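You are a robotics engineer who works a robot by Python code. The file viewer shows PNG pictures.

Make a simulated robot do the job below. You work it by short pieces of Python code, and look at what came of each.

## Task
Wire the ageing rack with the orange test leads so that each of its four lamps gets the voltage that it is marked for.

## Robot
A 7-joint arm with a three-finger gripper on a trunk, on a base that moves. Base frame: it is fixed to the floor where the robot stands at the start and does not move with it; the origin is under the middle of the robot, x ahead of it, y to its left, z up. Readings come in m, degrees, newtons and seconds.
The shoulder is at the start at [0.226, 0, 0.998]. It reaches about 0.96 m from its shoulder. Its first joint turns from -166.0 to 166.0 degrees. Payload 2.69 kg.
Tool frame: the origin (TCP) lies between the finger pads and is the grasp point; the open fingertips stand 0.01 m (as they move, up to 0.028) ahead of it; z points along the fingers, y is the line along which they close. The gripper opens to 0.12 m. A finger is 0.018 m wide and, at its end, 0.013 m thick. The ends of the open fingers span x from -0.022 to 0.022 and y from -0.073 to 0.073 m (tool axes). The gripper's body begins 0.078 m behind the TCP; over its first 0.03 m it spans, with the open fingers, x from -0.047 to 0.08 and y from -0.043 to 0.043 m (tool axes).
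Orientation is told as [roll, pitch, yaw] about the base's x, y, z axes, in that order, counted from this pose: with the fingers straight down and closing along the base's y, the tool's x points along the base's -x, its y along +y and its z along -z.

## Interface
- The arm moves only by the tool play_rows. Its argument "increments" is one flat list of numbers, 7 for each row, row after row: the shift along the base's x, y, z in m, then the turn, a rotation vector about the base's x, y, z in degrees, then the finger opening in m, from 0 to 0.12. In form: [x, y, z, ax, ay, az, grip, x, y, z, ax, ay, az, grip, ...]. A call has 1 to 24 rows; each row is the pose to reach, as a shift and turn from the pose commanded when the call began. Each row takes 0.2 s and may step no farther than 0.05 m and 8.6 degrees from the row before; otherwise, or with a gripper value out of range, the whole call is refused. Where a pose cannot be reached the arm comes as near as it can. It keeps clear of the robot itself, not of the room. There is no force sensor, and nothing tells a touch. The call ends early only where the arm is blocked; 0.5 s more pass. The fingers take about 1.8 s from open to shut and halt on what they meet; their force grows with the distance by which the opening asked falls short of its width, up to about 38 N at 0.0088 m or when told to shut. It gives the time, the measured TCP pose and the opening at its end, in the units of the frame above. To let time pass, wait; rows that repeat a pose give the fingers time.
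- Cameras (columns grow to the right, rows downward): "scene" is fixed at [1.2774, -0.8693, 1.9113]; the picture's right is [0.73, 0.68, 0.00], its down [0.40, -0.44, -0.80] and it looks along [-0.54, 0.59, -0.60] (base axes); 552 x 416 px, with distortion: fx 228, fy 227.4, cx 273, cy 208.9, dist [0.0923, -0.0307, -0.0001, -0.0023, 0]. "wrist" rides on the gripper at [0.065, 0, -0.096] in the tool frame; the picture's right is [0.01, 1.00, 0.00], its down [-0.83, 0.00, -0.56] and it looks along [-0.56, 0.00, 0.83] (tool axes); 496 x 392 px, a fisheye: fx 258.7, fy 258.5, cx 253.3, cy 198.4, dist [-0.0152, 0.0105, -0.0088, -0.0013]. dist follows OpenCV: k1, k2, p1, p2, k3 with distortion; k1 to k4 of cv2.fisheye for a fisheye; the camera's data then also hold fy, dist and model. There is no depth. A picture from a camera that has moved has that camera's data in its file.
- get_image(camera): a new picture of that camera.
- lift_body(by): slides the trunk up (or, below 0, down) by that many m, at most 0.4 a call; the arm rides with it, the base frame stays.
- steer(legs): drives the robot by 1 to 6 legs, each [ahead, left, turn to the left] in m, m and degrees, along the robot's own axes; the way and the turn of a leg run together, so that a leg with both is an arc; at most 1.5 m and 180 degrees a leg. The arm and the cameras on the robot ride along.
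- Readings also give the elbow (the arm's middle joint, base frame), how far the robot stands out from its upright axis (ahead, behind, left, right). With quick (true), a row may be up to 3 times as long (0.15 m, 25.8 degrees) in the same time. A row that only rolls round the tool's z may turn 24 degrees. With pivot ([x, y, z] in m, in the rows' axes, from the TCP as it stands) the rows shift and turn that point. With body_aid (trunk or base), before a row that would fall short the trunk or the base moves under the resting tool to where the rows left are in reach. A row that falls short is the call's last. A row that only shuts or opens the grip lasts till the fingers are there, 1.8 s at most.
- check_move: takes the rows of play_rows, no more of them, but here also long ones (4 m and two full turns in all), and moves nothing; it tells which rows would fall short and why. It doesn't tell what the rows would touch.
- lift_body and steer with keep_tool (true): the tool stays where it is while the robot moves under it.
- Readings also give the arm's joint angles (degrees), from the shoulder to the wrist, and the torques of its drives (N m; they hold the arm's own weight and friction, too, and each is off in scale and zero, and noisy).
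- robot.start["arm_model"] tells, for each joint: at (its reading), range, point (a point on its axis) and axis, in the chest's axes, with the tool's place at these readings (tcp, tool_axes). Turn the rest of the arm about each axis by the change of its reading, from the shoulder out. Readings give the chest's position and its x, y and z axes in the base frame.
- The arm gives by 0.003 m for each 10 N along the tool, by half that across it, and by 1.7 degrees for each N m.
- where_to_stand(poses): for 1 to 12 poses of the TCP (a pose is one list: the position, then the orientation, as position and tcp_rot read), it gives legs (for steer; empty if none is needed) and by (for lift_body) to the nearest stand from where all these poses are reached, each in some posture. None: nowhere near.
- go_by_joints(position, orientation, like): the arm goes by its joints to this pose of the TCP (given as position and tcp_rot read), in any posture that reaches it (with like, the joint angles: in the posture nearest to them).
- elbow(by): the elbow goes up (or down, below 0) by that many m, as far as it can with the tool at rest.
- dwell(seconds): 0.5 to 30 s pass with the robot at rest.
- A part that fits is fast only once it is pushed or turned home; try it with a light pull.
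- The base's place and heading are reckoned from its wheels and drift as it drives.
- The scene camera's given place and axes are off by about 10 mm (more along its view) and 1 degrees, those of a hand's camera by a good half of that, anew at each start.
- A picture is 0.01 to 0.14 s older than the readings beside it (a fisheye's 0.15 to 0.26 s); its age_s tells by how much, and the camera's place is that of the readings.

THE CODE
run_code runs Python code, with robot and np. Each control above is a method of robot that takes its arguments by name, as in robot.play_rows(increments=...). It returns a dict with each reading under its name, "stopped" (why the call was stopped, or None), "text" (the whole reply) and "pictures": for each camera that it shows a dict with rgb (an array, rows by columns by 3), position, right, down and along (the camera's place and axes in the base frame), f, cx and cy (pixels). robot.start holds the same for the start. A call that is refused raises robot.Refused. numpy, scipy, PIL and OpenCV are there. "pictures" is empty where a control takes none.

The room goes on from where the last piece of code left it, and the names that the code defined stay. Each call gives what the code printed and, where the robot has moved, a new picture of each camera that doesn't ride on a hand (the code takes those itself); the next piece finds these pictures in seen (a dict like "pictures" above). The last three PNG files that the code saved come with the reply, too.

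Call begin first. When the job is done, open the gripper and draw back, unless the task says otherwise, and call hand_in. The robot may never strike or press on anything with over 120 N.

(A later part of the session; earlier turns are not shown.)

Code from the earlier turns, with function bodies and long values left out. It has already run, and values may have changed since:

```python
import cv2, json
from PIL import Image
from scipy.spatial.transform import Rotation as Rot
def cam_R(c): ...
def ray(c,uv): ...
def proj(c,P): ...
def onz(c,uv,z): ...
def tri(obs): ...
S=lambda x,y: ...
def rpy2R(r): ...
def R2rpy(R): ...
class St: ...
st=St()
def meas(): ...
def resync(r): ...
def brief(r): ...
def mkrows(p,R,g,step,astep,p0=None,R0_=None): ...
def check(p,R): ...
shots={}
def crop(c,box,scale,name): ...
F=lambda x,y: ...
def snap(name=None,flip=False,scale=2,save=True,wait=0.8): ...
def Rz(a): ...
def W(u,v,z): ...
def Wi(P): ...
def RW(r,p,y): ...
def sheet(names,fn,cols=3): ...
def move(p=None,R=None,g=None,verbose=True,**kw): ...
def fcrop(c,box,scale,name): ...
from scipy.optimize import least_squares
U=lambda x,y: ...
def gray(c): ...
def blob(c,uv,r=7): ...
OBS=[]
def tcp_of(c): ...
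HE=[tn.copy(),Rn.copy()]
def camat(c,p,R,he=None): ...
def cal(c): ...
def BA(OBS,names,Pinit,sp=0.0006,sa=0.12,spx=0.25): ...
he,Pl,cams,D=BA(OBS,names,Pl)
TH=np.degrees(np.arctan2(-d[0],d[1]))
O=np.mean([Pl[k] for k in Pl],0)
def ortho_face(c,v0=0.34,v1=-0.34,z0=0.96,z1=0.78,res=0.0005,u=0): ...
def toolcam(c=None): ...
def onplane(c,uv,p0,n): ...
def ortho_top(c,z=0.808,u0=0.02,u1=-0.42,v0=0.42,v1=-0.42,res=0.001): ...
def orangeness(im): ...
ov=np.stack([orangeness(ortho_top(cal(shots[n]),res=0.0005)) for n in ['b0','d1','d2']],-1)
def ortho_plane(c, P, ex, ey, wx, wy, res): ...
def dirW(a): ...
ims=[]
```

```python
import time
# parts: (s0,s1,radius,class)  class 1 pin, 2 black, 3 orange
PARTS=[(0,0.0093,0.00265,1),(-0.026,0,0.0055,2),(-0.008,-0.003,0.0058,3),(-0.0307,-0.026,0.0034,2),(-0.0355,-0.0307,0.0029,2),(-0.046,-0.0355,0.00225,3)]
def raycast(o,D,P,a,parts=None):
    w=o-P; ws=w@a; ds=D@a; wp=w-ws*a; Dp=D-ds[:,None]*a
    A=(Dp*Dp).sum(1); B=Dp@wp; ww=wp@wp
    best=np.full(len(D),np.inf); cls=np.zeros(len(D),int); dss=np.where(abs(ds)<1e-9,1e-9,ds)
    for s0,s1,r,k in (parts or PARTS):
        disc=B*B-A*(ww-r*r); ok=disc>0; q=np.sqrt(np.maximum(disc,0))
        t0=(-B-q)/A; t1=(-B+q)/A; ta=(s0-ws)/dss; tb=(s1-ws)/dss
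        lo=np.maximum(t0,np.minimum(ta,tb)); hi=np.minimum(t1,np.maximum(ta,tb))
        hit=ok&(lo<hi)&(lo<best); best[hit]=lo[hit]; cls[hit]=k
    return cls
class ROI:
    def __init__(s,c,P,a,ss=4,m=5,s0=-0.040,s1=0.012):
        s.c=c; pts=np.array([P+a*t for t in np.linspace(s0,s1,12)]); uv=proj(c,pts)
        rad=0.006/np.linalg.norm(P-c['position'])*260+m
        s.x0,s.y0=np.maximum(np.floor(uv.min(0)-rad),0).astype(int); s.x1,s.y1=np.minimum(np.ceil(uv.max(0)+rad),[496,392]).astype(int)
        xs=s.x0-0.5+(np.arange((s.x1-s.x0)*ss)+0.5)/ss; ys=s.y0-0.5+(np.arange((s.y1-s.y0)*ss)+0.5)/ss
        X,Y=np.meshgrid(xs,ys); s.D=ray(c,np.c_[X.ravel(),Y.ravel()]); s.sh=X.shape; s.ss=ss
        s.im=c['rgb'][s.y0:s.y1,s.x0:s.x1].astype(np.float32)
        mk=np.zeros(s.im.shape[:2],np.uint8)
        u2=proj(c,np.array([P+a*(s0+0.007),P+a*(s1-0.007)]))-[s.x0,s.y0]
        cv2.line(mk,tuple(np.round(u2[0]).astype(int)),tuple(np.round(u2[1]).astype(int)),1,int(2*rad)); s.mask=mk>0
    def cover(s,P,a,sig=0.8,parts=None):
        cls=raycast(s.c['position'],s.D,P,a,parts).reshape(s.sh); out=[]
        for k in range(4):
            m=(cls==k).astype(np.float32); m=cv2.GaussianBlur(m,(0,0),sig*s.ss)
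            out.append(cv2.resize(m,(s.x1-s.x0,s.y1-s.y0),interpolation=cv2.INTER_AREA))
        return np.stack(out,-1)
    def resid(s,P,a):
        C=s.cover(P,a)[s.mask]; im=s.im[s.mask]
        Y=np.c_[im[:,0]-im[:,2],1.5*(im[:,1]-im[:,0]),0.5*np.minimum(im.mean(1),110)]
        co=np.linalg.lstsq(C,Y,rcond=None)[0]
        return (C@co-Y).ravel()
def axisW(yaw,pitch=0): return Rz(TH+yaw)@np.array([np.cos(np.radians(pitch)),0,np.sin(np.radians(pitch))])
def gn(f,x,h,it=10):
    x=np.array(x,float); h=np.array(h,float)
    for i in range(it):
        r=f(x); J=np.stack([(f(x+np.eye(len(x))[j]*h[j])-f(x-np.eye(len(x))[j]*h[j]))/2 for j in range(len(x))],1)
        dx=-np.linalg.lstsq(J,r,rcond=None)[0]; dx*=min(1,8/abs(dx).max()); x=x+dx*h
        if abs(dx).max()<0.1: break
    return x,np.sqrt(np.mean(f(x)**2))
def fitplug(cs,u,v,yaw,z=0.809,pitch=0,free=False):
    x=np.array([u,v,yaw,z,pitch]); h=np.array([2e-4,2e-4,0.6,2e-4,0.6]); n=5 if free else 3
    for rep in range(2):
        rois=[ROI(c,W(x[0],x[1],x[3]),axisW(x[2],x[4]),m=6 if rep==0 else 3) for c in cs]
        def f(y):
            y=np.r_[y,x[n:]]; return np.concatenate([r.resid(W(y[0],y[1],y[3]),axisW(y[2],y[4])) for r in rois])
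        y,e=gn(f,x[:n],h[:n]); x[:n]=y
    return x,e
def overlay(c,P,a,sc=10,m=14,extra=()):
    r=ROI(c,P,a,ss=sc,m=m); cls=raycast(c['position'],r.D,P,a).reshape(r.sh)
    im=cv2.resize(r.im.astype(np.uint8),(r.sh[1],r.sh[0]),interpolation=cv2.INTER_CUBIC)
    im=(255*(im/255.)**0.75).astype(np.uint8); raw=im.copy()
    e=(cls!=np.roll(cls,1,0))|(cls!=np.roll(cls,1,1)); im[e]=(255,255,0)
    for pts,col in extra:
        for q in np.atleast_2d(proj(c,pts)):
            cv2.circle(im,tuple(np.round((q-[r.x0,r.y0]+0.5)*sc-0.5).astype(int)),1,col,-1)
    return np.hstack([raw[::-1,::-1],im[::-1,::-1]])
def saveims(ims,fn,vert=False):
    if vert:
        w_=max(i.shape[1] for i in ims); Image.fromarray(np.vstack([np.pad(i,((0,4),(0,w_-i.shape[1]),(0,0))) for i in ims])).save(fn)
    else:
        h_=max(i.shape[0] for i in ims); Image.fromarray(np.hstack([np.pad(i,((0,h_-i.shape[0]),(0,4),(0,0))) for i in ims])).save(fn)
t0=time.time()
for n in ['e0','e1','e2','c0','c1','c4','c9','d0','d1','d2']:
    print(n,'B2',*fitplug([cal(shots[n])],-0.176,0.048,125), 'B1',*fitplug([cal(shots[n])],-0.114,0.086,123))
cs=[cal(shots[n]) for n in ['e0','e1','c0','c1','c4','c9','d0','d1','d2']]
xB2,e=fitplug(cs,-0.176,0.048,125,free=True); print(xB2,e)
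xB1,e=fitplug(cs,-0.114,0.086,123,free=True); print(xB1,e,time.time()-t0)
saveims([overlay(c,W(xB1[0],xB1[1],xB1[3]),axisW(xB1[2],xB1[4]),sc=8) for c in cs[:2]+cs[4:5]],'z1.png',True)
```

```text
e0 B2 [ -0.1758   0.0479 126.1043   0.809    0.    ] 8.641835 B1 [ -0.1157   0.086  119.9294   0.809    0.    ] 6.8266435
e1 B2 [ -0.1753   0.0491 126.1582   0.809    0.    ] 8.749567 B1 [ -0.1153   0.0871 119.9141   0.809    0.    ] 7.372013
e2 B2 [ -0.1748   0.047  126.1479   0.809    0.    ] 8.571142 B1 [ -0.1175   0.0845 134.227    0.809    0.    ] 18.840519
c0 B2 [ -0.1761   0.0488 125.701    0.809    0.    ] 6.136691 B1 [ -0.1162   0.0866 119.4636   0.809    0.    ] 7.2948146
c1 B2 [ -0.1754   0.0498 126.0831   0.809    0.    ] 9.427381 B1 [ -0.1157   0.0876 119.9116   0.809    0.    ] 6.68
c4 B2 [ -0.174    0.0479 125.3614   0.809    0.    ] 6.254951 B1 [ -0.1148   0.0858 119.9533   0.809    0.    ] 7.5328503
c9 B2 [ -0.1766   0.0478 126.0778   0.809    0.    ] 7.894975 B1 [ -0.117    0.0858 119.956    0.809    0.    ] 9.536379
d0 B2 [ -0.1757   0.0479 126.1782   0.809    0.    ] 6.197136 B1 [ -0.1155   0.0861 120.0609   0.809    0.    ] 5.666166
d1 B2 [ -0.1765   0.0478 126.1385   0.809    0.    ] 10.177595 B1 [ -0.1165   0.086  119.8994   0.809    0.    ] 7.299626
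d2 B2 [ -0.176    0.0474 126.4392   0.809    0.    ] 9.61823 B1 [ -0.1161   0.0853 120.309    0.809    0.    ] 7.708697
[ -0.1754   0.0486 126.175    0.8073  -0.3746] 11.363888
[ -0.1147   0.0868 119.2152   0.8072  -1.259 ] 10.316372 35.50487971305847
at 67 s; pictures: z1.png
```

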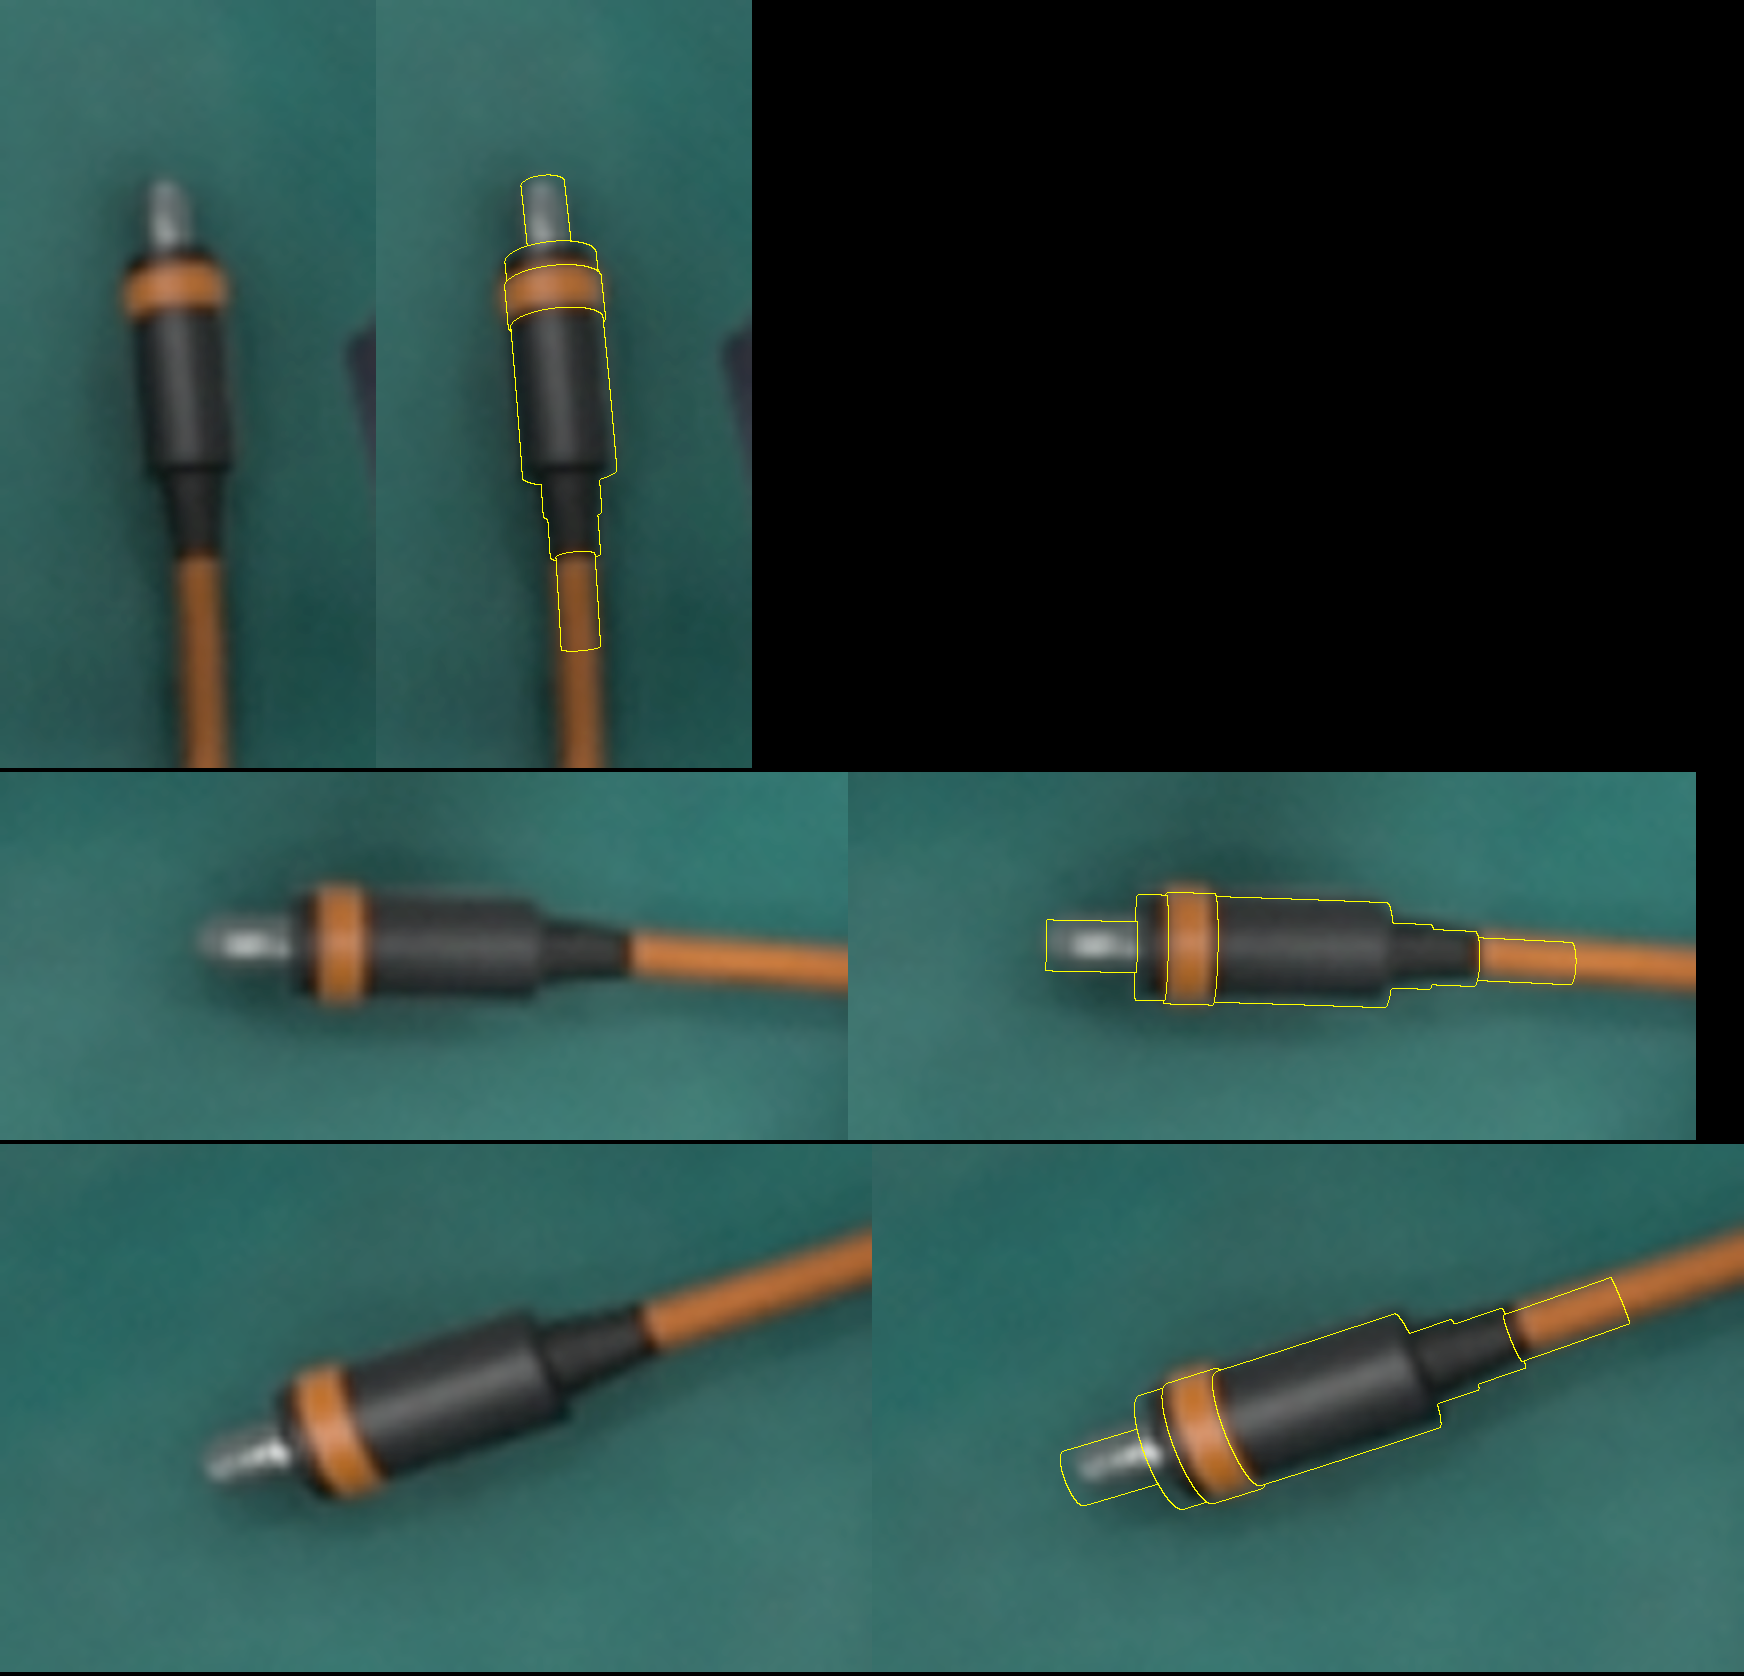

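```python
# mask of the robot's own parts (open hand), drawn by hand in flipped 2x pixels
def polymask(polys):
    m=np.zeros((784,992),np.uint8)
    for p in polys: cv2.fillPoly(m,[np.array(p,np.int32)],1)
    m=cv2.resize(m,(496,392),interpolation=cv2.INTER_NEAREST)[::-1,::-1].copy()
    Y,X=np.mgrid[0:392,0:496]; m[np.hypot(X-253.3,Y-198.4)>262]=1; m[:3]=1; m[-3:]=1; m[:,:3]=1; m[:,-3:]=1
    return cv2.dilate(m,np.ones((5,5),np.uint8))>0
TOP=[(0,0),(992,0),(992,150),(880,135),(760,128),(600,108),(490,102),(350,108),(200,130),(0,150)]
M120=polymask([TOP,[(20,140),(210,125),(165,235),(182,235),(258,365),(242,425),(232,460),(218,522),(150,500),(65,425),(0,400),(0,360),(40,200)],[(760,120),(880,120),(920,290),(938,320),(925,360),(870,375),(790,470),(738,478),(722,410),(815,283),(835,280),(780,160)]])
allnames=['b0']+['c%d'%i for i in range(10)]+['d0','d1','d2','e0','e1','e2']
def masked(c,pts,M):
    uv=np.round(np.atleast_2d(proj(c,pts))).astype(int)
    ok=(uv[:,0]>=0)&(uv[:,0]<496)&(uv[:,1]>=0)&(uv[:,1]<392)
    out=np.ones(len(uv),bool); out[ok]=M[uv[ok,1],uv[ok,0]]; return out
plugs={'A1':(-0.187,0.312,62),'A2':(-0.124,0.278,63),'B1':(-0.1155,0.086,120),'B2':(-0.1757,0.048,126),'C1':(-0.314,-0.028,168),'C2':(-0.331,-0.099,170),'D1':(-0.057,-0.309,-68),'D2':(-0.123,-0.333,-66)}
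OBS2=list(OBS); Pin=dict(Pl); fits={}
for k,(u,v,yw) in plugs.items():
    for n in allnames:
        c=cal(shots[n]); P=W(u,v,0.808); a=axisW(yw)
        pts=np.array([P+a*t+np.cross(a,[0,0,1])*l for t in (-0.045,-0.02,0,0.015) for l in (-0.009,0.009)])
        if masked(c,pts,M120).any(): continue
        d=P-c['position']
        if np.linalg.norm(d)>0.40 or -d[2]/np.linalg.norm(d)<0.5: continue
        x,e=fitplug([c],u,v,yw,z=0.808); fits[k,n]=(x,e)
        if e<12:
            OBS2.append((n,k,proj(c,W(x[0],x[1],x[3])-0.012*axisW(x[2])))); Pin[k]=P-0.012*a
    print(k,[(n,np.round(fits[k,n][0][:3]*[1000,1000,1],1).tolist(),int(fits[k,n][1])) for n in allnames if (k,n) in fits])
```

```text
A1 [('c3', [-187.8, 309.2, 62.3], 7)]
A2 [('c0', [-125.9, 275.4, 62.1], 8), ('c1', [-125.3, 275.9, 62.1], 6), ('c2', [-124.1, 277.1, 61.9], 6), ('c3', [-125.1, 275.9, 62.1], 6), ('d2', [-126.2, 273.7, 62.1], 8)]
B1 [('b0', [-114.3, 86.2, 120.0], 6), ('c0', [-115.4, 87.0, 119.4], 7), ('c1', [-115.1, 87.4, 119.9], 6), ('c2', [-113.9, 87.6, 119.6], 9), ('c3', [-114.9, 87.4, 119.9], 6), ('c4', [-114.3, 86.4, 120.0], 7), ('c5', [-115.1, 86.6, 119.8], 8), ('c7', [-114.9, 86.4, 119.8], 7), ('c8', [-114.2, 86.4, 120.0], 6), ('c9', [-115.9, 86.3, 119.9], 9), ('d0', [-115.0, 86.3, 120.1], 5), ('d1', [-116.1, 86.5, 119.9], 7), ('d2', [-116.1, 85.7, 120.4], 7), ('e0', [-115.5, 86.5, 120.0], 6), ('e1', [-114.8, 87.2, 120.0], 7)]
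B2 [('b0', [-174.9, 47.9, 125.8], 6), ('c0', [-175.6, 49.0, 125.7], 6), ('c2', [-174.4, 49.6, 126.1], 12), ('c7', [-175.2, 47.9, 126.1], 9), ('c8', [-174.6, 47.9, 126.1], 6), ('c9', [-175.9, 48.1, 126.1], 7), ('d0', [-175.4, 48.0, 126.2], 6), ('d1', [-176.5, 48.2, 126.2], 10), ('d2', [-176.3, 47.6, 126.5], 9), ('e0', [-175.9, 48.2, 126.1], 8), ('e1', [-175.1, 49.1, 126.1], 8), ('e2', [-174.8, 47.6, 126.1], 8)]
C1 [('d1', [-313.1, -27.2, 163.8], 8), ('d2', [-312.8, -27.6, 163.9], 7)]
C2 [('d1', [-330.2, -98.1, 167.9], 11), ('d2', [-329.8, -98.5, 167.7], 9)]
D1 [('c5', [-57.2, -304.5, -68.3], 8), ('c6', [-56.9, -305.8, -68.3], 8), ('c7', [-57.3, -302.8, -68.5], 11)]
D2 [('c5', [-123.9, -328.9, -69.0], 9), ('c6', [-123.5, -330.2, -68.6], 8), ('c7', [-123.5, -327.7, -68.9], 10), ('e2', [-122.9, -328.3, -68.9], 12)]
at 67 s; pictures: none, as the robot has not moved
```

```python
RES=0.0005; V0=0.33; Z0=0.96
vv=V0-RES*np.arange(1320); zz=Z0-RES*np.arange(340); VV,ZZ=np.meshgrid(vv,zz)
def facepts(): return O+np.stack([0*VV,VV,ZZ],-1).reshape(-1,3)@Rz(TH).T
def face_img(c,M):
    P=facepts(); uv=proj(c,P).reshape(VV.shape+(2,)).astype(np.float32)
    g=cv2.remap(gray(c),uv[...,0],uv[...,1],cv2.INTER_CUBIC)
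    m=cv2.remap(M.astype(np.uint8),uv[...,0],uv[...,1],cv2.INTER_NEAREST,borderValue=1)==0
    d=P-c['position']; r=np.linalg.norm(d,axis=1); q=((d@dirW(0))/r/r**2).reshape(VV.shape)
    return g,m,q
def mosaic(cams):
    num=0;den=1e-9
    for n,c in cams.items():
        g,m,q=face_img(c,M120); wgt=cv2.GaussianBlur(cv2.erode(m.astype(np.float32),np.ones((21,21))),(0,0),5)*m*np.maximum(q,0)**3
        num=num+g*wgt; den=den+wgt
    return (num/den).astype(np.float32)
feat={'t36':(0.225,0.932,0.034,0.016),'t12':(0.075,0.932,0.034,0.016),'t48':(-0.075,0.932,0.034,0.016),'t24':(-0.225,0.932,0.034,0.016),
's12':(0.096,0.860,0.029,0.013),'s24':(0.032,0.860,0.029,0.013),'s36':(-0.032,0.860,0.029,0.013),'s48':(-0.096,0.860,0.029,0.013),
'sup':(0.19,0.836,0.042,0.012),'ag1':(-0.19,0.836,0.037,0.012),'ag2':(-0.257,0.836,0.03,0.012)}
def match(g,T,v,z,hw,hh,sr=10):
    x=int(round((V0-v)/RES)); y=int(round((Z0-z)/RES)); a=int(hw/RES); b=int(hh/RES)
    t=T[y-b:y+b+1,x-a:x+a+1]; s=g[y-b-sr:y+b+sr+1,x-a-sr:x+a+sr+1]
    r=cv2.matchTemplate(s,t,cv2.TM_CCOEFF_NORMED); j,i=np.unravel_index(r.argmax(),r.shape)
    if not(0<i<2*sr and 0<j<2*sr): return None
    sub=lambda a,b,c:0.5*(a-c)/(a-2*b+c)
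    return -(i-sr+sub(*r[j,i-1:i+2]))*RES,-(j-sr+sub(*r[j-1:j+2,i]))*RES,r.max(),(slice(y-b,y+b+1),slice(x-a,x+a+1))
T=mosaic(cams); OBS3=list(OBS2)
for n in allnames:
    c=cams.get(n) or cal(shots[n]); g,m,q=face_img(c,M120)
    for k,(v,z,hw,hh) in feat.items():
        o=match(g,T,v,z,hw,hh)
        if o and o[2]>0.88 and m[o[3]].all() and q[o[3]].min()>3:
            OBS3.append((n,k,proj(c,W(0,v+o[0],z+o[1])))); Pin[k]=W(0,v,z)
cnt={k:sum(1 for o in OBS3 if o[1]==k) for k in Pin}; print(cnt)
OBS3=[o for o in OBS3 if cnt[o[1]]>=2]
he,P3,cams3,D=BA(OBS3,allnames,Pin)
for k in P3: print(k,Wi(P3[k]))
Image.fromarray(np.clip(T,0,255).astype(np.uint8)).save('T.png')
```

```text
{'L12': 9, 'L24': 6, 'L36': 3, 'L48': 9, 'A1': 1, 'A2': 5, 'B1': 15, 'B2': 11, 'C1': 2, 'C2': 2, 'D1': 3, 'D2': 3, 't12': 7, 't48': 9, 't24': 4, 's12': 8, 's24': 10, 's36': 11, 's48': 9, 'sup': 4, 't36': 1, 'ag1': 4, 'ag2': 1}
he [-11.1892  -0.6639   0.3897] [-0.1697  0.4549 -0.5191] sd [0.4806 0.3639 0.7213] [0.1    0.0881 0.0865]
px rms 0.04805211221488564 pose rms [0.2632 0.2784 0.2616] [0.0312 0.0345 0.0368]
A2 [-0.1304  0.2667  0.8059]
B1 [-0.1087  0.0764  0.8065]
B2 [-0.1683  0.0386  0.8065]
C1 [-0.302  -0.0307  0.8054]
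C2 [-0.3193 -0.1016  0.8051]
D1 [-0.0602 -0.2953  0.8057]
D2 [-0.1275 -0.3199  0.8059]
L12 [-0.0007  0.0747  0.9055]
L24 [-0.0006 -0.2252  0.9055]
L36 [-0.0001  0.2248  0.9052]
L48 [-0.0007 -0.0752  0.9056]
ag1 [-0.0005 -0.1903  0.8356]
s12 [-0.0002  0.0958  0.8593]
s24 [-0.0004  0.0317  0.8595]
s36 [-0.0004 -0.0323  0.8595]
s48 [-0.0004 -0.0964  0.8595]
sup [0.0002 0.19   0.8348]
t12 [-0.0003  0.0748  0.9315]
t24 [-0.0004 -0.2253  0.9316]
t48 [-0.0004 -0.0754  0.9316]
at 67 s; pictures: T.png
```

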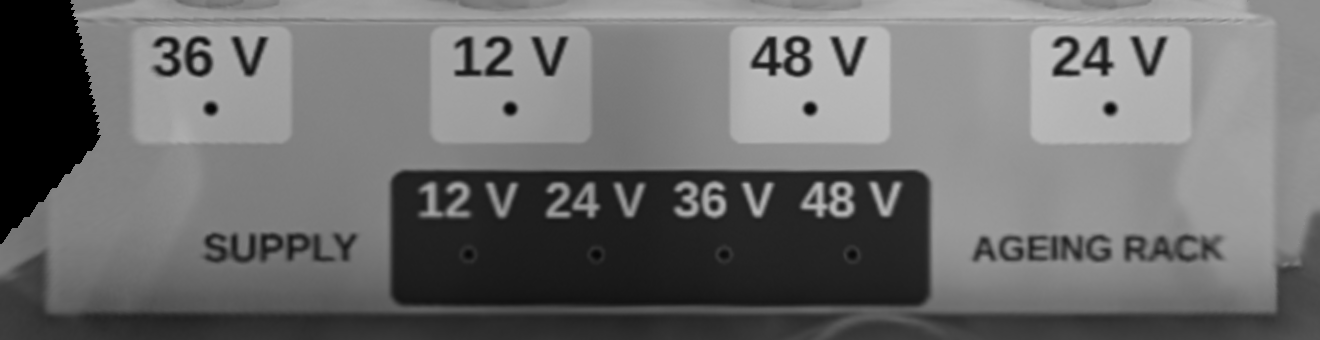

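```python
HE[:]=he
d=P3['L36']-P3['L24']; TH=np.degrees(np.arctan2(-d[0],d[1])); O=np.mean([P3[k] for k in ['L36','L12','L48','L24']],0); ZL=O[2]; O[2]=0; print(TH,O,ZL)
T=mosaic(cams3)
am=robot.start['arm_model']
def fk(r):
    q=np.radians(np.array(r['joint angles'])-am['at']); R=np.eye(3); t=np.zeros(3); ax=[];pt=[]
    for i in range(7):
        a=np.array(am['axis'][i]); a=a/np.linalg.norm(a); p=np.array(am['point'][i]); ax.append(R@a); pt.append(R@p+t)
        Ri=Rot.from_rotvec(a*q[i]).as_matrix(); t=R@(p-Ri@p)+t; R=R@Ri
    tcp=R@np.array(am['tcp'])+t; C=np.array(r['chest axes']).T
    J=np.stack([C@np.cross(ax[i],tcp-pt[i]) for i in range(7)],1)
    return C@tcp+r['chest position'],J
def force(r,r0):
    # force that the tool exerts, rack axes, from the change of the drive torques
    _,J=fk(r); dt=np.array(r['joint torques'])-r0['joint torques']
    return np.linalg.lstsq(J.T,dt,rcond=None)[0]@Rz(TH)
LOG=[]
def err():
    mp,mR=meas(); return np.round((mp-st.p)@Rz(TH)*1000,1),np.round(Rot.from_matrix(mR@st.R.T).as_rotvec(degrees=True)@Rz(TH),2)
ZP=0.806
def grasp_pose(u,v,yaw,t=7,fs=0.0276,dz=0,zp=ZP):
    a=axisW(yaw); h=0.022*np.sin(np.radians(t))+0.027*np.cos(np.radians(t))
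    return W(u,v,zp-0.0057+h+dz)-fs*a,RW(0,-t,yaw)
xB1,e=fitplug([cams3[n] for n in ['e0','e1','c4']],-0.115,0.0865,120,z=ZP); print(xB1,e)
p,R=grasp_pose(*xB1[:3],dz=0.05)
print(check(p,R))
move(W(-0.12,0.03,0.92),RW(0,-7,60),g=0.06); move(p,R,g=0.022)
p,R=grasp_pose(*xB1[:3],dz=0.015); move(p,R,step=0.015)
c=snap('g0',flip=True); print(err())
x,e=fitplug([cal(c)],*xB1[:3],z=ZP); print(x,e)
saveims([overlay(cal(c),W(x[0],x[1],x[3]),axisW(x[2]),sc=8)],'z1.png')
```

```text
12.215192519670858 [1.1015 0.0996 0.    ] 0.9054388278409311
[ -0.1141   0.0871 120.0726   0.806    0.    ] 7.57209
every row is in reach
t 69.5 pos [0.9773, 0.1035, 0.9212] rot [-0.1, -6.7, 72.3] open 0.0602 stop None q [-52.6, 111.0, 83.2, 98.4, 74.6, 95.4, 69.7]
t 72.1 pos [0.991, 0.1421, 0.8798] rot [0.3, -6.8, 132.2] open 0.022 stop None q [-50.2, 111.5, 93.0, 89.7, 70.4, 93.8, 18.7]
t 73.2 pos [0.9915, 0.1399, 0.845] rot [0.1, -6.9, 132.1] open 0.022 stop None q [-50.2, 109.1, 95.4, 91.5, 72.9, 91.0, 17.6]
(array([ 1.4, -0.2,  0.3]), array([-0.14,  0.04, -0.18]))
[ -0.114    0.087  120.1871   0.806    0.    ] 15.275777
at 74 s; pictures: scene, g0.png, z1.png
```

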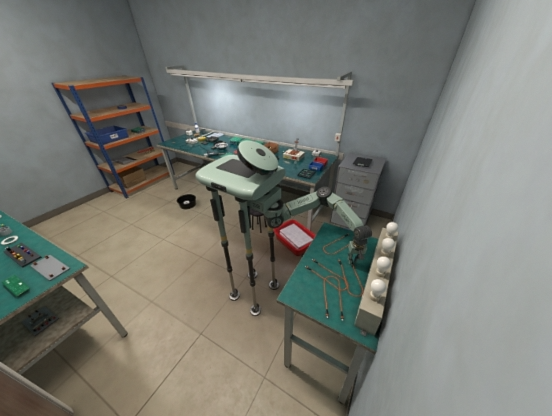

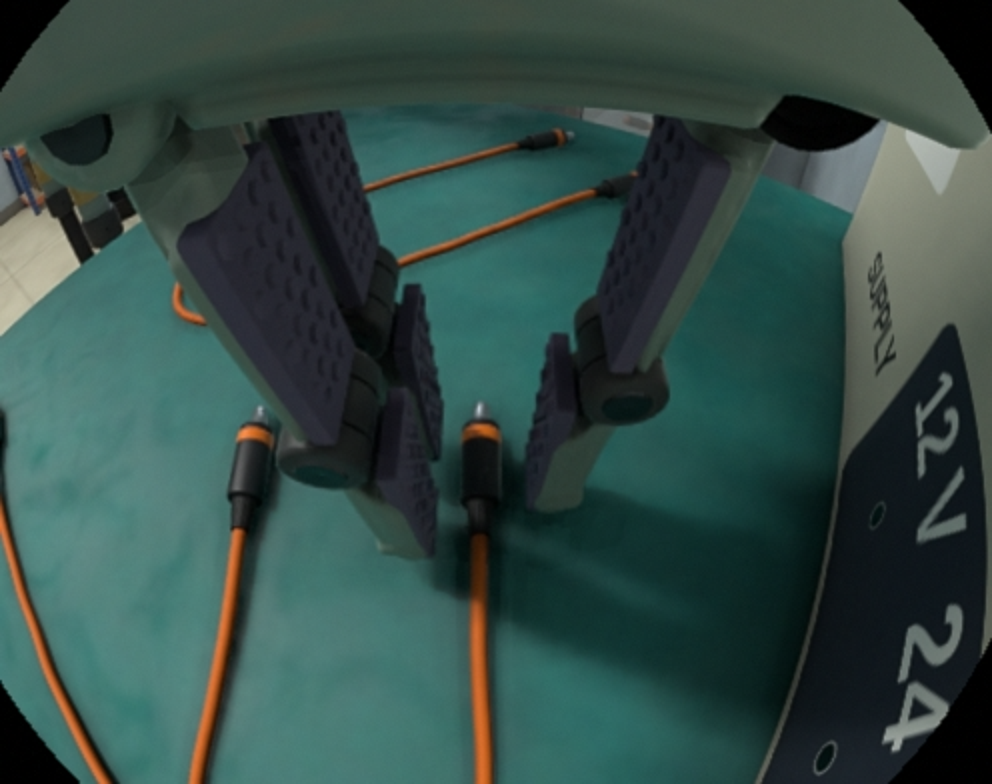

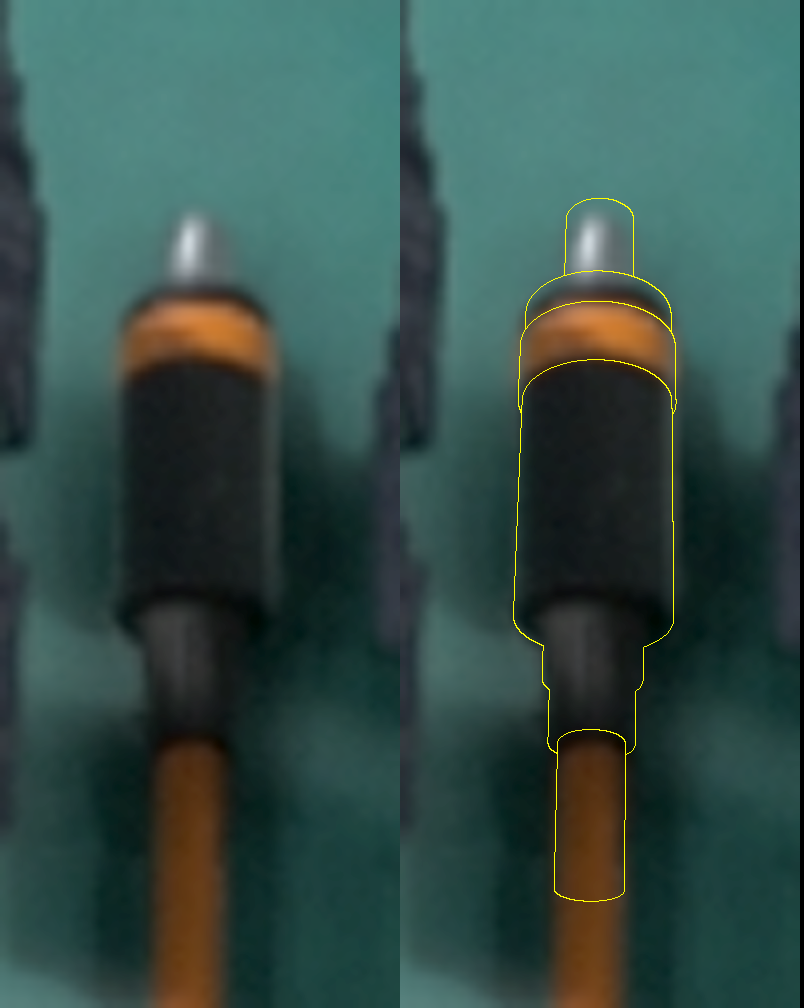

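```python
xg=x.copy()
p,R=grasp_pose(*xg[:3],dz=0.006); move(p,R,step=0.005,verbose=False); st.last=robot.dwell(seconds=0.5); r0=st.last
for dz in [0.005,0.004,0.003,0.002,0.001,0,-0.001,-0.002,-0.003,-0.004]:
    p,R=grasp_pose(*xg[:3],dz=dz); move(p,R,verbose=False); c=snap('t%d'%round(dz*1000),save=False,wait=0.5)
    f=force(st.last,r0); cc=camat(c,st.p,st.R)
    y,e=fitplug([cc],*xg[:3],z=ZP)
    print(dz,err()[0],np.round(f,1),st.last['joint torques'],st.last['opening'],np.round(y[:2]*1000,2))
    if f[2]<-4: break
```

```text
0.005 [1.5 1.4 1. ] [ 0.1 -0.3 -0.2] [-0.21, 20.37, -6.52, -2.14, 0.05, 0.23, 0.01] 0.022 [-114.8    86.92]
0.004 [0.6 1.  1.1] [-0.  -0.2 -0.3] [-0.19, 20.44, -6.36, -2.11, 0.05, 0.26, 0.01] 0.022 [-114.76   86.91]
0.003 [ 1.   0.7 -0.8] [ 0.3 -0.3 -0.5] [-0.19, 20.22, -6.48, -2.25, 0.02, 0.25, 0.01] 0.022 [-113.91   87.5 ]
0.002 [ 1.5  0.4 -0.4] [-0.1 -0.2  0. ] [-0.21, 20.58, -6.42, -2.1, 0.04, 0.25, 0.01] 0.022 [-114.83   86.93]
0.001 [ 1.2  0.4 -0.8] [ 0.2 -0.1 -0. ] [-0.28, 20.47, -6.54, -2.23, 0.06, 0.24, 0.02] 0.022 [-114.83   87.02]
0 [1.2 0.4 0. ] [ 0.3 -0.5 -2.5] [-0.13, 19.29, -6.0, -1.96, 0.0, 0.2, 0.01] 0.022 [-114.51   86.44]
-0.001 [1.2 0.3 0.9] [ 1.7 -2.7 -5.3] [0.98, 18.13, -5.74, -1.52, -0.23, -0.58, 0.01] 0.0214 [-114.07   85.84]
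at 82 s; pictures: scene
```

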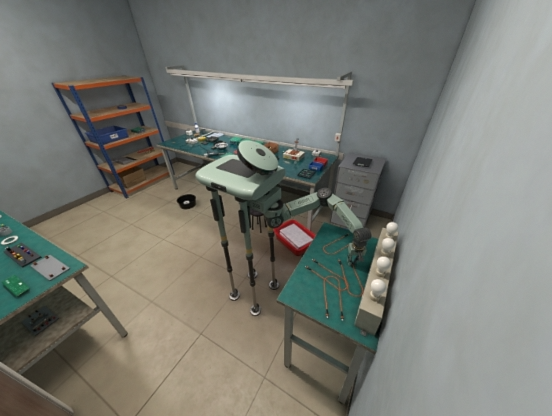

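```python
move(st.p+[0,0,0.03],step=0.01,verbose=False)
st.p=st.p+Rz(TH)@np.array([0.0011,0.0005,0])
def wrench(r,r0):
    q=np.radians(np.array(r['joint angles'])-am['at']); R=np.eye(3); ax=[]
    for i in range(7):
        a=np.array(am['axis'][i]); a=a/np.linalg.norm(a); ax.append(R@a); R=R@Rot.from_rotvec(a*q[i]).as_matrix()
    Jw=np.array(r['chest axes']).T@np.array(ax).T; _,J=fk(r); dt=np.array(r['joint torques'])-r0['joint torques']
    wt=1/np.array([0.1,0.12,0.07,0.07,0.02,0.02,0.01])
    s=np.linalg.lstsq(np.vstack([J,Jw]).T*wt[:,None],dt*wt,rcond=None)[0]
    return np.round(s[:3]@Rz(TH),1),np.round(s[3:]@Rz(TH),2)
ZS=0.8326
move(W(-0.12,0.06,0.90),RW(0,-7,60),g=0.011,verbose=False)
move(W(-0.08,0.032,ZS+0.0238),RW(0,-7,0))
move(W(-0.044,0.032,ZS+0.0238),step=0.01); c=snap('h0',flip=True); r0=st.last
for D_ in np.arange(0.042,0.0225,-0.001):
    move(W(-D_,0.032,ZS+0.0238),verbose=False); f,m=wrench(st.last,r0)
    print(round(D_,4),err()[0],f,m)
    if f[0]>3: break
c=snap('h1',flip=True)
move(W(-0.06,0.032,ZS+0.0238),step=0.01)
```

```text
t 88.3 pos [1.0166, 0.1138, 0.8565] rot [0.0, -6.7, 12.0] open 0.0108 stop None q [-52.3, 101.1, 85.0, 96.4, 83.3, 89.1, 132.4]
t 89.6 pos [1.052, 0.121, 0.8543] rot [0.0, -6.7, 12.0] open 0.0108 stop None q [-47.8, 100.8, 86.2, 87.9, 83.9, 89.2, 136.4]
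0.042 [ 0.5 -1.6 -2.3] [ 1.4 -0.2 -0.1] [ 0.1   0.37 -0.03]
0.041 [ 1.  -0.5 -1.1] [ 1.8 -0.5 -0.1] [ 0.15  0.48 -0.  ]
0.04 [-0.1 -0.6 -1.2] [-0.6  0.  -0.5] [-0.02 -0.23  0.02]
0.039 [-0.7 -0.1 -1.2] [-0.4  0.7  0. ] [-0.17 -0.13 -0.04]
0.038 [-0.2  0.4 -1.5] [ 2.6 -0.7 -0.1] [ 0.21  0.69 -0.02]
0.037 [ 0.9 -1.3 -2. ] [ 1.6 -0.3 -0.1] [ 0.12  0.43 -0.03]
0.036 [ 0.1 -1.6  0.3] [ 1.5 -0.2  0.8] [ 0.14  0.48 -0.03]
0.035 [ 2.3 -1.6 -0.9] [ 2.  -0.4  0.1] [ 0.21  0.57 -0.03]
0.034 [ 0.4 -1.1 -0.2] [ 2.  -0.7  0.1] [ 0.22  0.58 -0.02]
0.033 [ 1.  -0.9  1.1] [-2.2  0.6 -0.3] [-0.08 -0.35  0.02]
0.032 [-0.5  0.1 -0.7] [-0.6 -0.1 -0.2] [ 0.06 -0.17  0.01]
0.031 [ 0.  -0.6 -1.1] [-0.6  0.1 -0.6] [-0.04 -0.26 -0.  ]
0.03 [-0.  -0.4  0.1] [ 0.8 -0.4  0.2] [0.11 0.18 0.01]
0.029 [-0.  -0.6  0.4] [ 0.3 -0.4  0.1] [0.14 0.08 0.06]
0.028 [-0.  -1.5  0.6] [ 0.5 -0.5 -0.5] [0.1  0.02 0.04]
0.027 [-0.6 -0.3 -0.4] [-1.5  0.6 -2. ] [-0.17 -0.57  0.01]
0.026 [-1.3 -0.  -0.6] [ 0.8 -0.5 -0.4] [0.12 0.19 0.01]
0.025 [ 0.9 -1.2  0.9] [-0.3 -0.2 -0.3] [-0.02 -0.07  0.03]
0.024 [-0.1 -1.2  0.9] [-0.6 -0.  -2.1] [-0.08 -0.33  0.04]
0.023 [-1.6 -0.7 -0.1] [ 1.6 -0.7 -2.1] [-0.15 -0.27 -0.03]
t 101.8 pos [1.0361, 0.1157, 0.8546] rot [0.0, -6.8, 11.9] open 0.0108 stop None q [-49.7, 101.1, 85.7, 91.8, 83.6, 89.0, 134.4]
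at 102 s; pictures: scene, h0.png, h1.png
```

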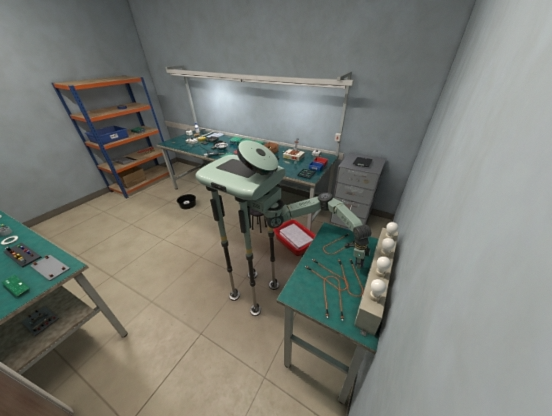

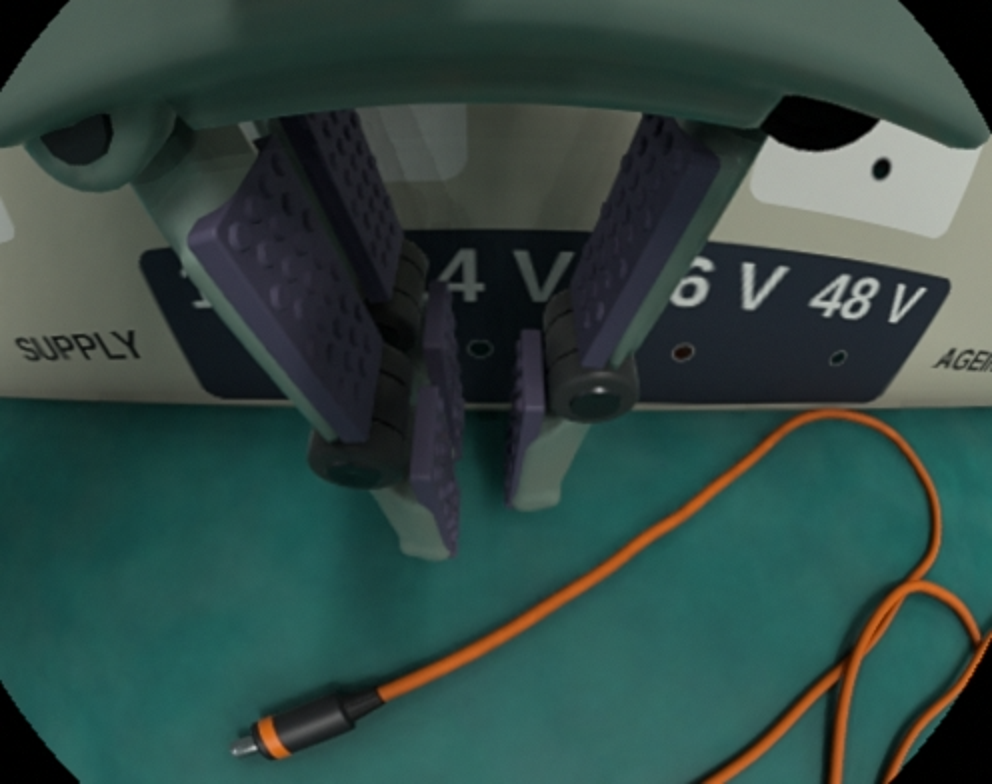

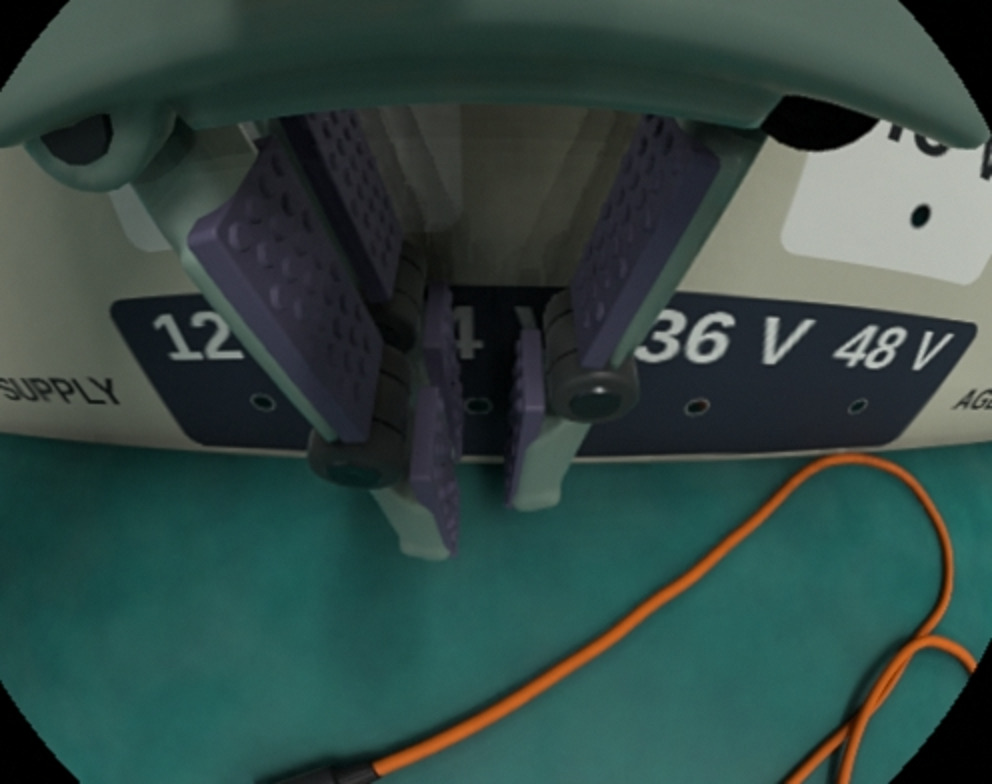

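```python
M11=polymask([TOP,[(20,140),(360,100),(405,240),(428,255),(430,283),(452,283),(466,420),(462,560),(400,560),(368,492),(305,470),(310,432),(185,265),(130,185),(40,185)],[(640,105),(880,100),(880,150),(755,160),(635,355),(642,405),(592,428),(560,508),(503,510),(505,420),(520,328),(542,328),(548,295),(572,285)]])
Tb=cv2.GaussianBlur(T,(0,0),1.5)
mk=np.zeros(T.shape,np.uint8); mk[34:306,110:1240]=1
cor=cv2.goodFeaturesToTrack(Tb,200,0.004,16,mask=mk,blockSize=13)[:,0]
FEAT=[(V0-RES*round(x),Z0-RES*round(y)) for x,y in cor]; print(len(FEAT))
def register(c,M=None,verbose=False,init=None):
    M=M11 if M is None else M
    p0,R0_=tcp_of(c); p,R=init or (p0,R0_)
    rgb=c['rgb'].astype(int); org=cv2.dilate(((rgb[...,0]-rgb[...,2])>45).astype(np.uint8),np.ones((5,5),np.uint8))>0
    for it in range(2):
        cc=camat(c,p,R); g,m,q=face_img(cc,M|org); Pw=[];uv=[];wt=[]
        for v,z in FEAT:
            x=int(round((V0-v)/RES)); y=int(round((Z0-z)/RES)); sl=(slice(y-14,y+15),slice(x-14,x+15))
            if not m[sl].all() or q[y,x]<5: continue
            o=match(g,T,v,z,0.007,0.007,sr=9 if it==0 else 4)
            if o and o[2]>0.9: Pw.append(W(0,v,z)); uv.append(proj(cc,W(0,v+o[0],z+o[1])))
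        if len(Pw)<4: print('few features',len(Pw)); return cal(c)
        Pw=np.array(Pw); uv=np.array(uv)
        def res(x):
            cc=camat(c,p0+x[:3],Rot.from_rotvec(x[3:]).as_matrix()@R0_)
            return np.r_[x[:3]/0.0008,x[3:]/np.radians(0.15),((proj(cc,Pw)-uv)/0.3).ravel()]
        s=least_squares(res,np.zeros(6),loss='soft_l1',f_scale=1.5,x_scale=0.001)
        p,R=p0+s.x[:3],Rot.from_rotvec(s.x[3:]).as_matrix()@R0_
    if verbose:
        cp,cR=c['cmd']; print('reg n',len(Pw),'rms',np.round(np.sqrt(np.mean(s.fun[6:]**2))*0.3,2),'tcp',np.round(Wi(p)*1000,2),'-cmd',np.round((p-cp)@Rz(TH)*1000,2),np.round(Rot.from_matrix(R@cR.T).as_rotvec(degrees=True)@Rz(TH),2),'-read',np.round((p-p0)@Rz(TH)*1000,2))
    return camat(c,p,R)
for n in ['h0','h1']: cc=register(shots[n],verbose=True)
ims=[ortho_plane(register(shots[n]),W(0,0,0.84),-dirW(90),np.array([0,0,1.]),0.12,0.02,0.00015) for n in ['h0','h1']]
saveims([(255*(i/255.)**0.6).astype(np.uint8) for i in ims],'z1.png',True)
def holefit(cc,v,z):
    im=ortho_plane(cc,W(0,v,z),-dirW(90),np.array([0,0,1.]),0.007,0.007,0.0001).astype(np.float32).mean(2)
    Y,X=np.mgrid[0:140,0:140]*0.1-6.95
    def f(x):
        r=np.hypot(X-x[0],Y-x[1]); A=np.stack([np.ones_like(r),1/(1+np.exp((r-x[2])/0.25)),np.exp(-((r-x[2])/0.6)**2),X,Y],-1).reshape(-1,5)
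        return A@np.linalg.lstsq(A,im.ravel(),rcond=None)[0]-im.ravel()
    s=least_squares(f,[0,0,3.3]); return v-s.x[0]/1000,z-s.x[1]/1000,s.x[2]
for n,vs in [('h0',[0.032,-0.032,-0.096]),('h1',[0.096,-0.032,-0.096])]:
    cc=register(shots[n]); print(n,[np.round(holefit(cc,v,ZS),5) for v in vs])
print([np.round(holefit(cams3['c4'],v,ZS),5) for v in [0.032,-0.032,-0.096]],[np.round(holefit(cams3['c4'],v,ZL),5) for v in [0.075,-0.075]])
```

```text
109
reg n 32 rms 0.12 tcp [-45.13  30.76 855.42] -cmd [-1.13 -1.24 -0.98] [-0.05  0.29 -0.22] -read [-0.91 -0.2  -0.34]
reg n 30 rms 0.12 tcp [-24.72  30.61 857.26] -cmd [-1.72 -1.39  0.86] [-0.04  0.22 -0.16] -read [-0.17 -0.49  0.15]
h0 [array([0.0318, 0.8322, 3.4853]), array([-0.0323,  0.8323,  3.4449]), array([-0.0964,  0.8325,  3.4096])]
h1 [array([0.0961, 0.8321, 3.4729]), array([-0.0323,  0.8323,  3.4184]), array([-0.0964,  0.8323,  3.4746])]
[array([0.032 , 0.8323, 3.4071]), array([-0.0321,  0.8324,  3.4413]), array([-0.096 ,  0.8325,  3.4508])] [array([0.0751, 0.9054, 3.427 ]), array([-0.075 ,  0.9055,  3.411 ])]
at 102 s; pictures: z1.png
```

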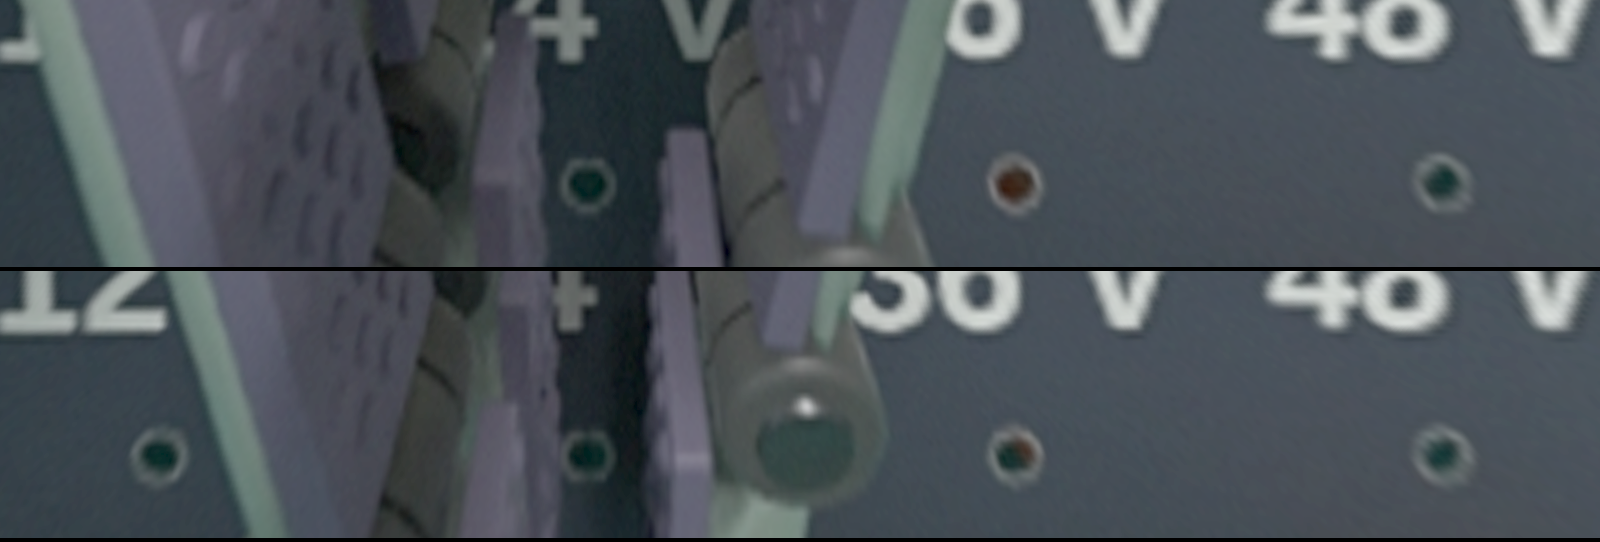

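```python
ZS=0.8323
def mkparts(d):
    Lp,rp,Lb,rb,r1,r2,rr,Lr,rc=np.array(d)/1000
    return [(0,Lp-0.003,rp,1),(Lp-0.003,Lp-0.002,rp*0.88,1),(Lp-0.002,Lp-0.001,rp*0.72,1),(Lp-0.001,Lp,rp*0.52,1),(-Lb,0,rb,2),(-r2,-r1,rr,3),(-(Lb+Lr)/2,-Lb,0.0036,2),(-Lr,-(Lb+Lr)/2,0.003,2),(-0.047,-Lr,rc,3)]
d0=[9.5,2.7,26.3,5.5,3,8.1,5.9,36,2.3]
sets=[('e1',(-0.1143,0.0871,120.0)),('e1',(-0.1743,0.0487,126.1)),('e0',(-0.1143,0.0871,120.0)),('e0',(-0.1743,0.0487,126.1)),('h0',(-0.1143,0.0871,120.0)),('t5',(-0.1143,0.0871,120.0)),('c4',(-0.1143,0.0871,120.0))]
out=[]
for n,(u,v,yw) in sets:
    c=cams3.get(n) or (register(shots[n]) if n=='h0' else cal(shots[n])); zz_=0.8063
    PARTS=mkparts(d0); x,e=fitplug([c],u,v,yw,z=zz_); r=ROI(c,W(x[0],x[1],zz_),axisW(x[2]),m=2)
    def f(y):
        global PARTS
        PARTS=mkparts(y[3:]); return np.r_[r.resid(W(y[0],y[1],zz_),axisW(y[2])),(y[3:]-d0)*10]
    y,e=gn(f,np.r_[x[:3],d0],[2e-4,2e-4,0.6]+[0.2]*9); print(n,np.round(y[3:],2),e); out.append(y[3:])
dm=np.median(out,0); print(dm); PARTS=mkparts(dm)
```

```text
e1 [ 8.52  3.1  25.8   5.85  3.52  8.21  5.96 36.46  2.19] 6.7104530997702465
e1 [ 9.14  3.01 25.29  5.68  2.38  6.93  5.87 35.35  2.08] 7.455832417251044
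e0 [ 9.14  2.53 26.13  5.74  2.19  7.3   5.81 35.88  2.1 ] 5.81473063884679
e0 [ 9.13  2.41 26.52  5.66  2.17  7.09  5.85 35.66  2.13] 7.707369417541708
h0 [ 9.34  2.51 26.23  5.6   2.32  6.71  5.76 35.5   1.95] 9.322924040362476
t5 [10.69  2.56 29.01  6.29  3.    8.1   6.6  35.17  2.65] 19.697735401156102
c4 [ 9.03  2.72 25.64  5.62  2.63  7.21  5.79 35.76  2.09] 6.530712879501254
[ 9.1384  2.5629 26.1347  5.6755  2.3787  7.2053  5.8531 35.6564  2.1011]
at 102 s; pictures: none, as the robot has not moved
```

```python
PARTS=mkparts([9.2,2.7,26.0,5.6,2.4,7.2,5.85,35.7,2.1]); LP=0.0092
def touchdown(maxd=0.006,thr=1.3):
    st.last=robot.dwell(seconds=0.5); r0=st.last; p0=st.p.copy()
    for d in np.arange(0.0007,maxd+1e-6,0.0007):
        move(p0-[0,0,d],verbose=False); st.last=robot.dwell(seconds=0.5); f=force(st.last,r0)
        if f[2]<-thr: print('touch after',round(d,4),np.round(f,1),'z',st.p[2]); return True
    print('no touch',np.round(f,1)); return False
def hover(u,v,yaw,t=6,g=0.022,name='g0'):
    p,R=grasp_pose(u,v,yaw,t,dz=0.05); move(p,R,g=g,verbose=False)
    p,R=grasp_pose(u,v,yaw,t,dz=0.02); move(p,R,step=0.015,verbose=False)
    c=snap(name,flip=True); cc=camat(c,st.p,st.R)
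    x,e=fitplug([cc],u,v,yaw,z=ZP); print('plug',x,e)
    saveims([overlay(cc,W(x[0],x[1],x[3]),axisW(x[2]),sc=6)],'z1.png'); return x
def grab(x,t=6,name='g1',fs=0.0272):
    p,R=grasp_pose(*x[:3],t,fs=fs,dz=0.0035); move(p,R,step=0.006,verbose=False)
    touchdown()
    shots['pre']=snap(wait=0.5)
    move(g=0.0,verbose=False); c=snap(name,flip=True,wait=1.0); print('opening',st.last['opening'])
    return c
move(W(-0.10,0.05,0.90),RW(0,-6,30),g=0.022,verbose=False)
x=hover(-0.1143,0.0871,120.0)
c=grab(x)
```

```text
plug [ -0.1132   0.0887 120.4959   0.806    0.    ] 13.243646
touch after 0.0028 [ 0.3 -0.5 -2.2] z 0.8301517173668317
opening 0.0115
at 117 s; pictures: scene, g0.png, z1.png, g1.png
```

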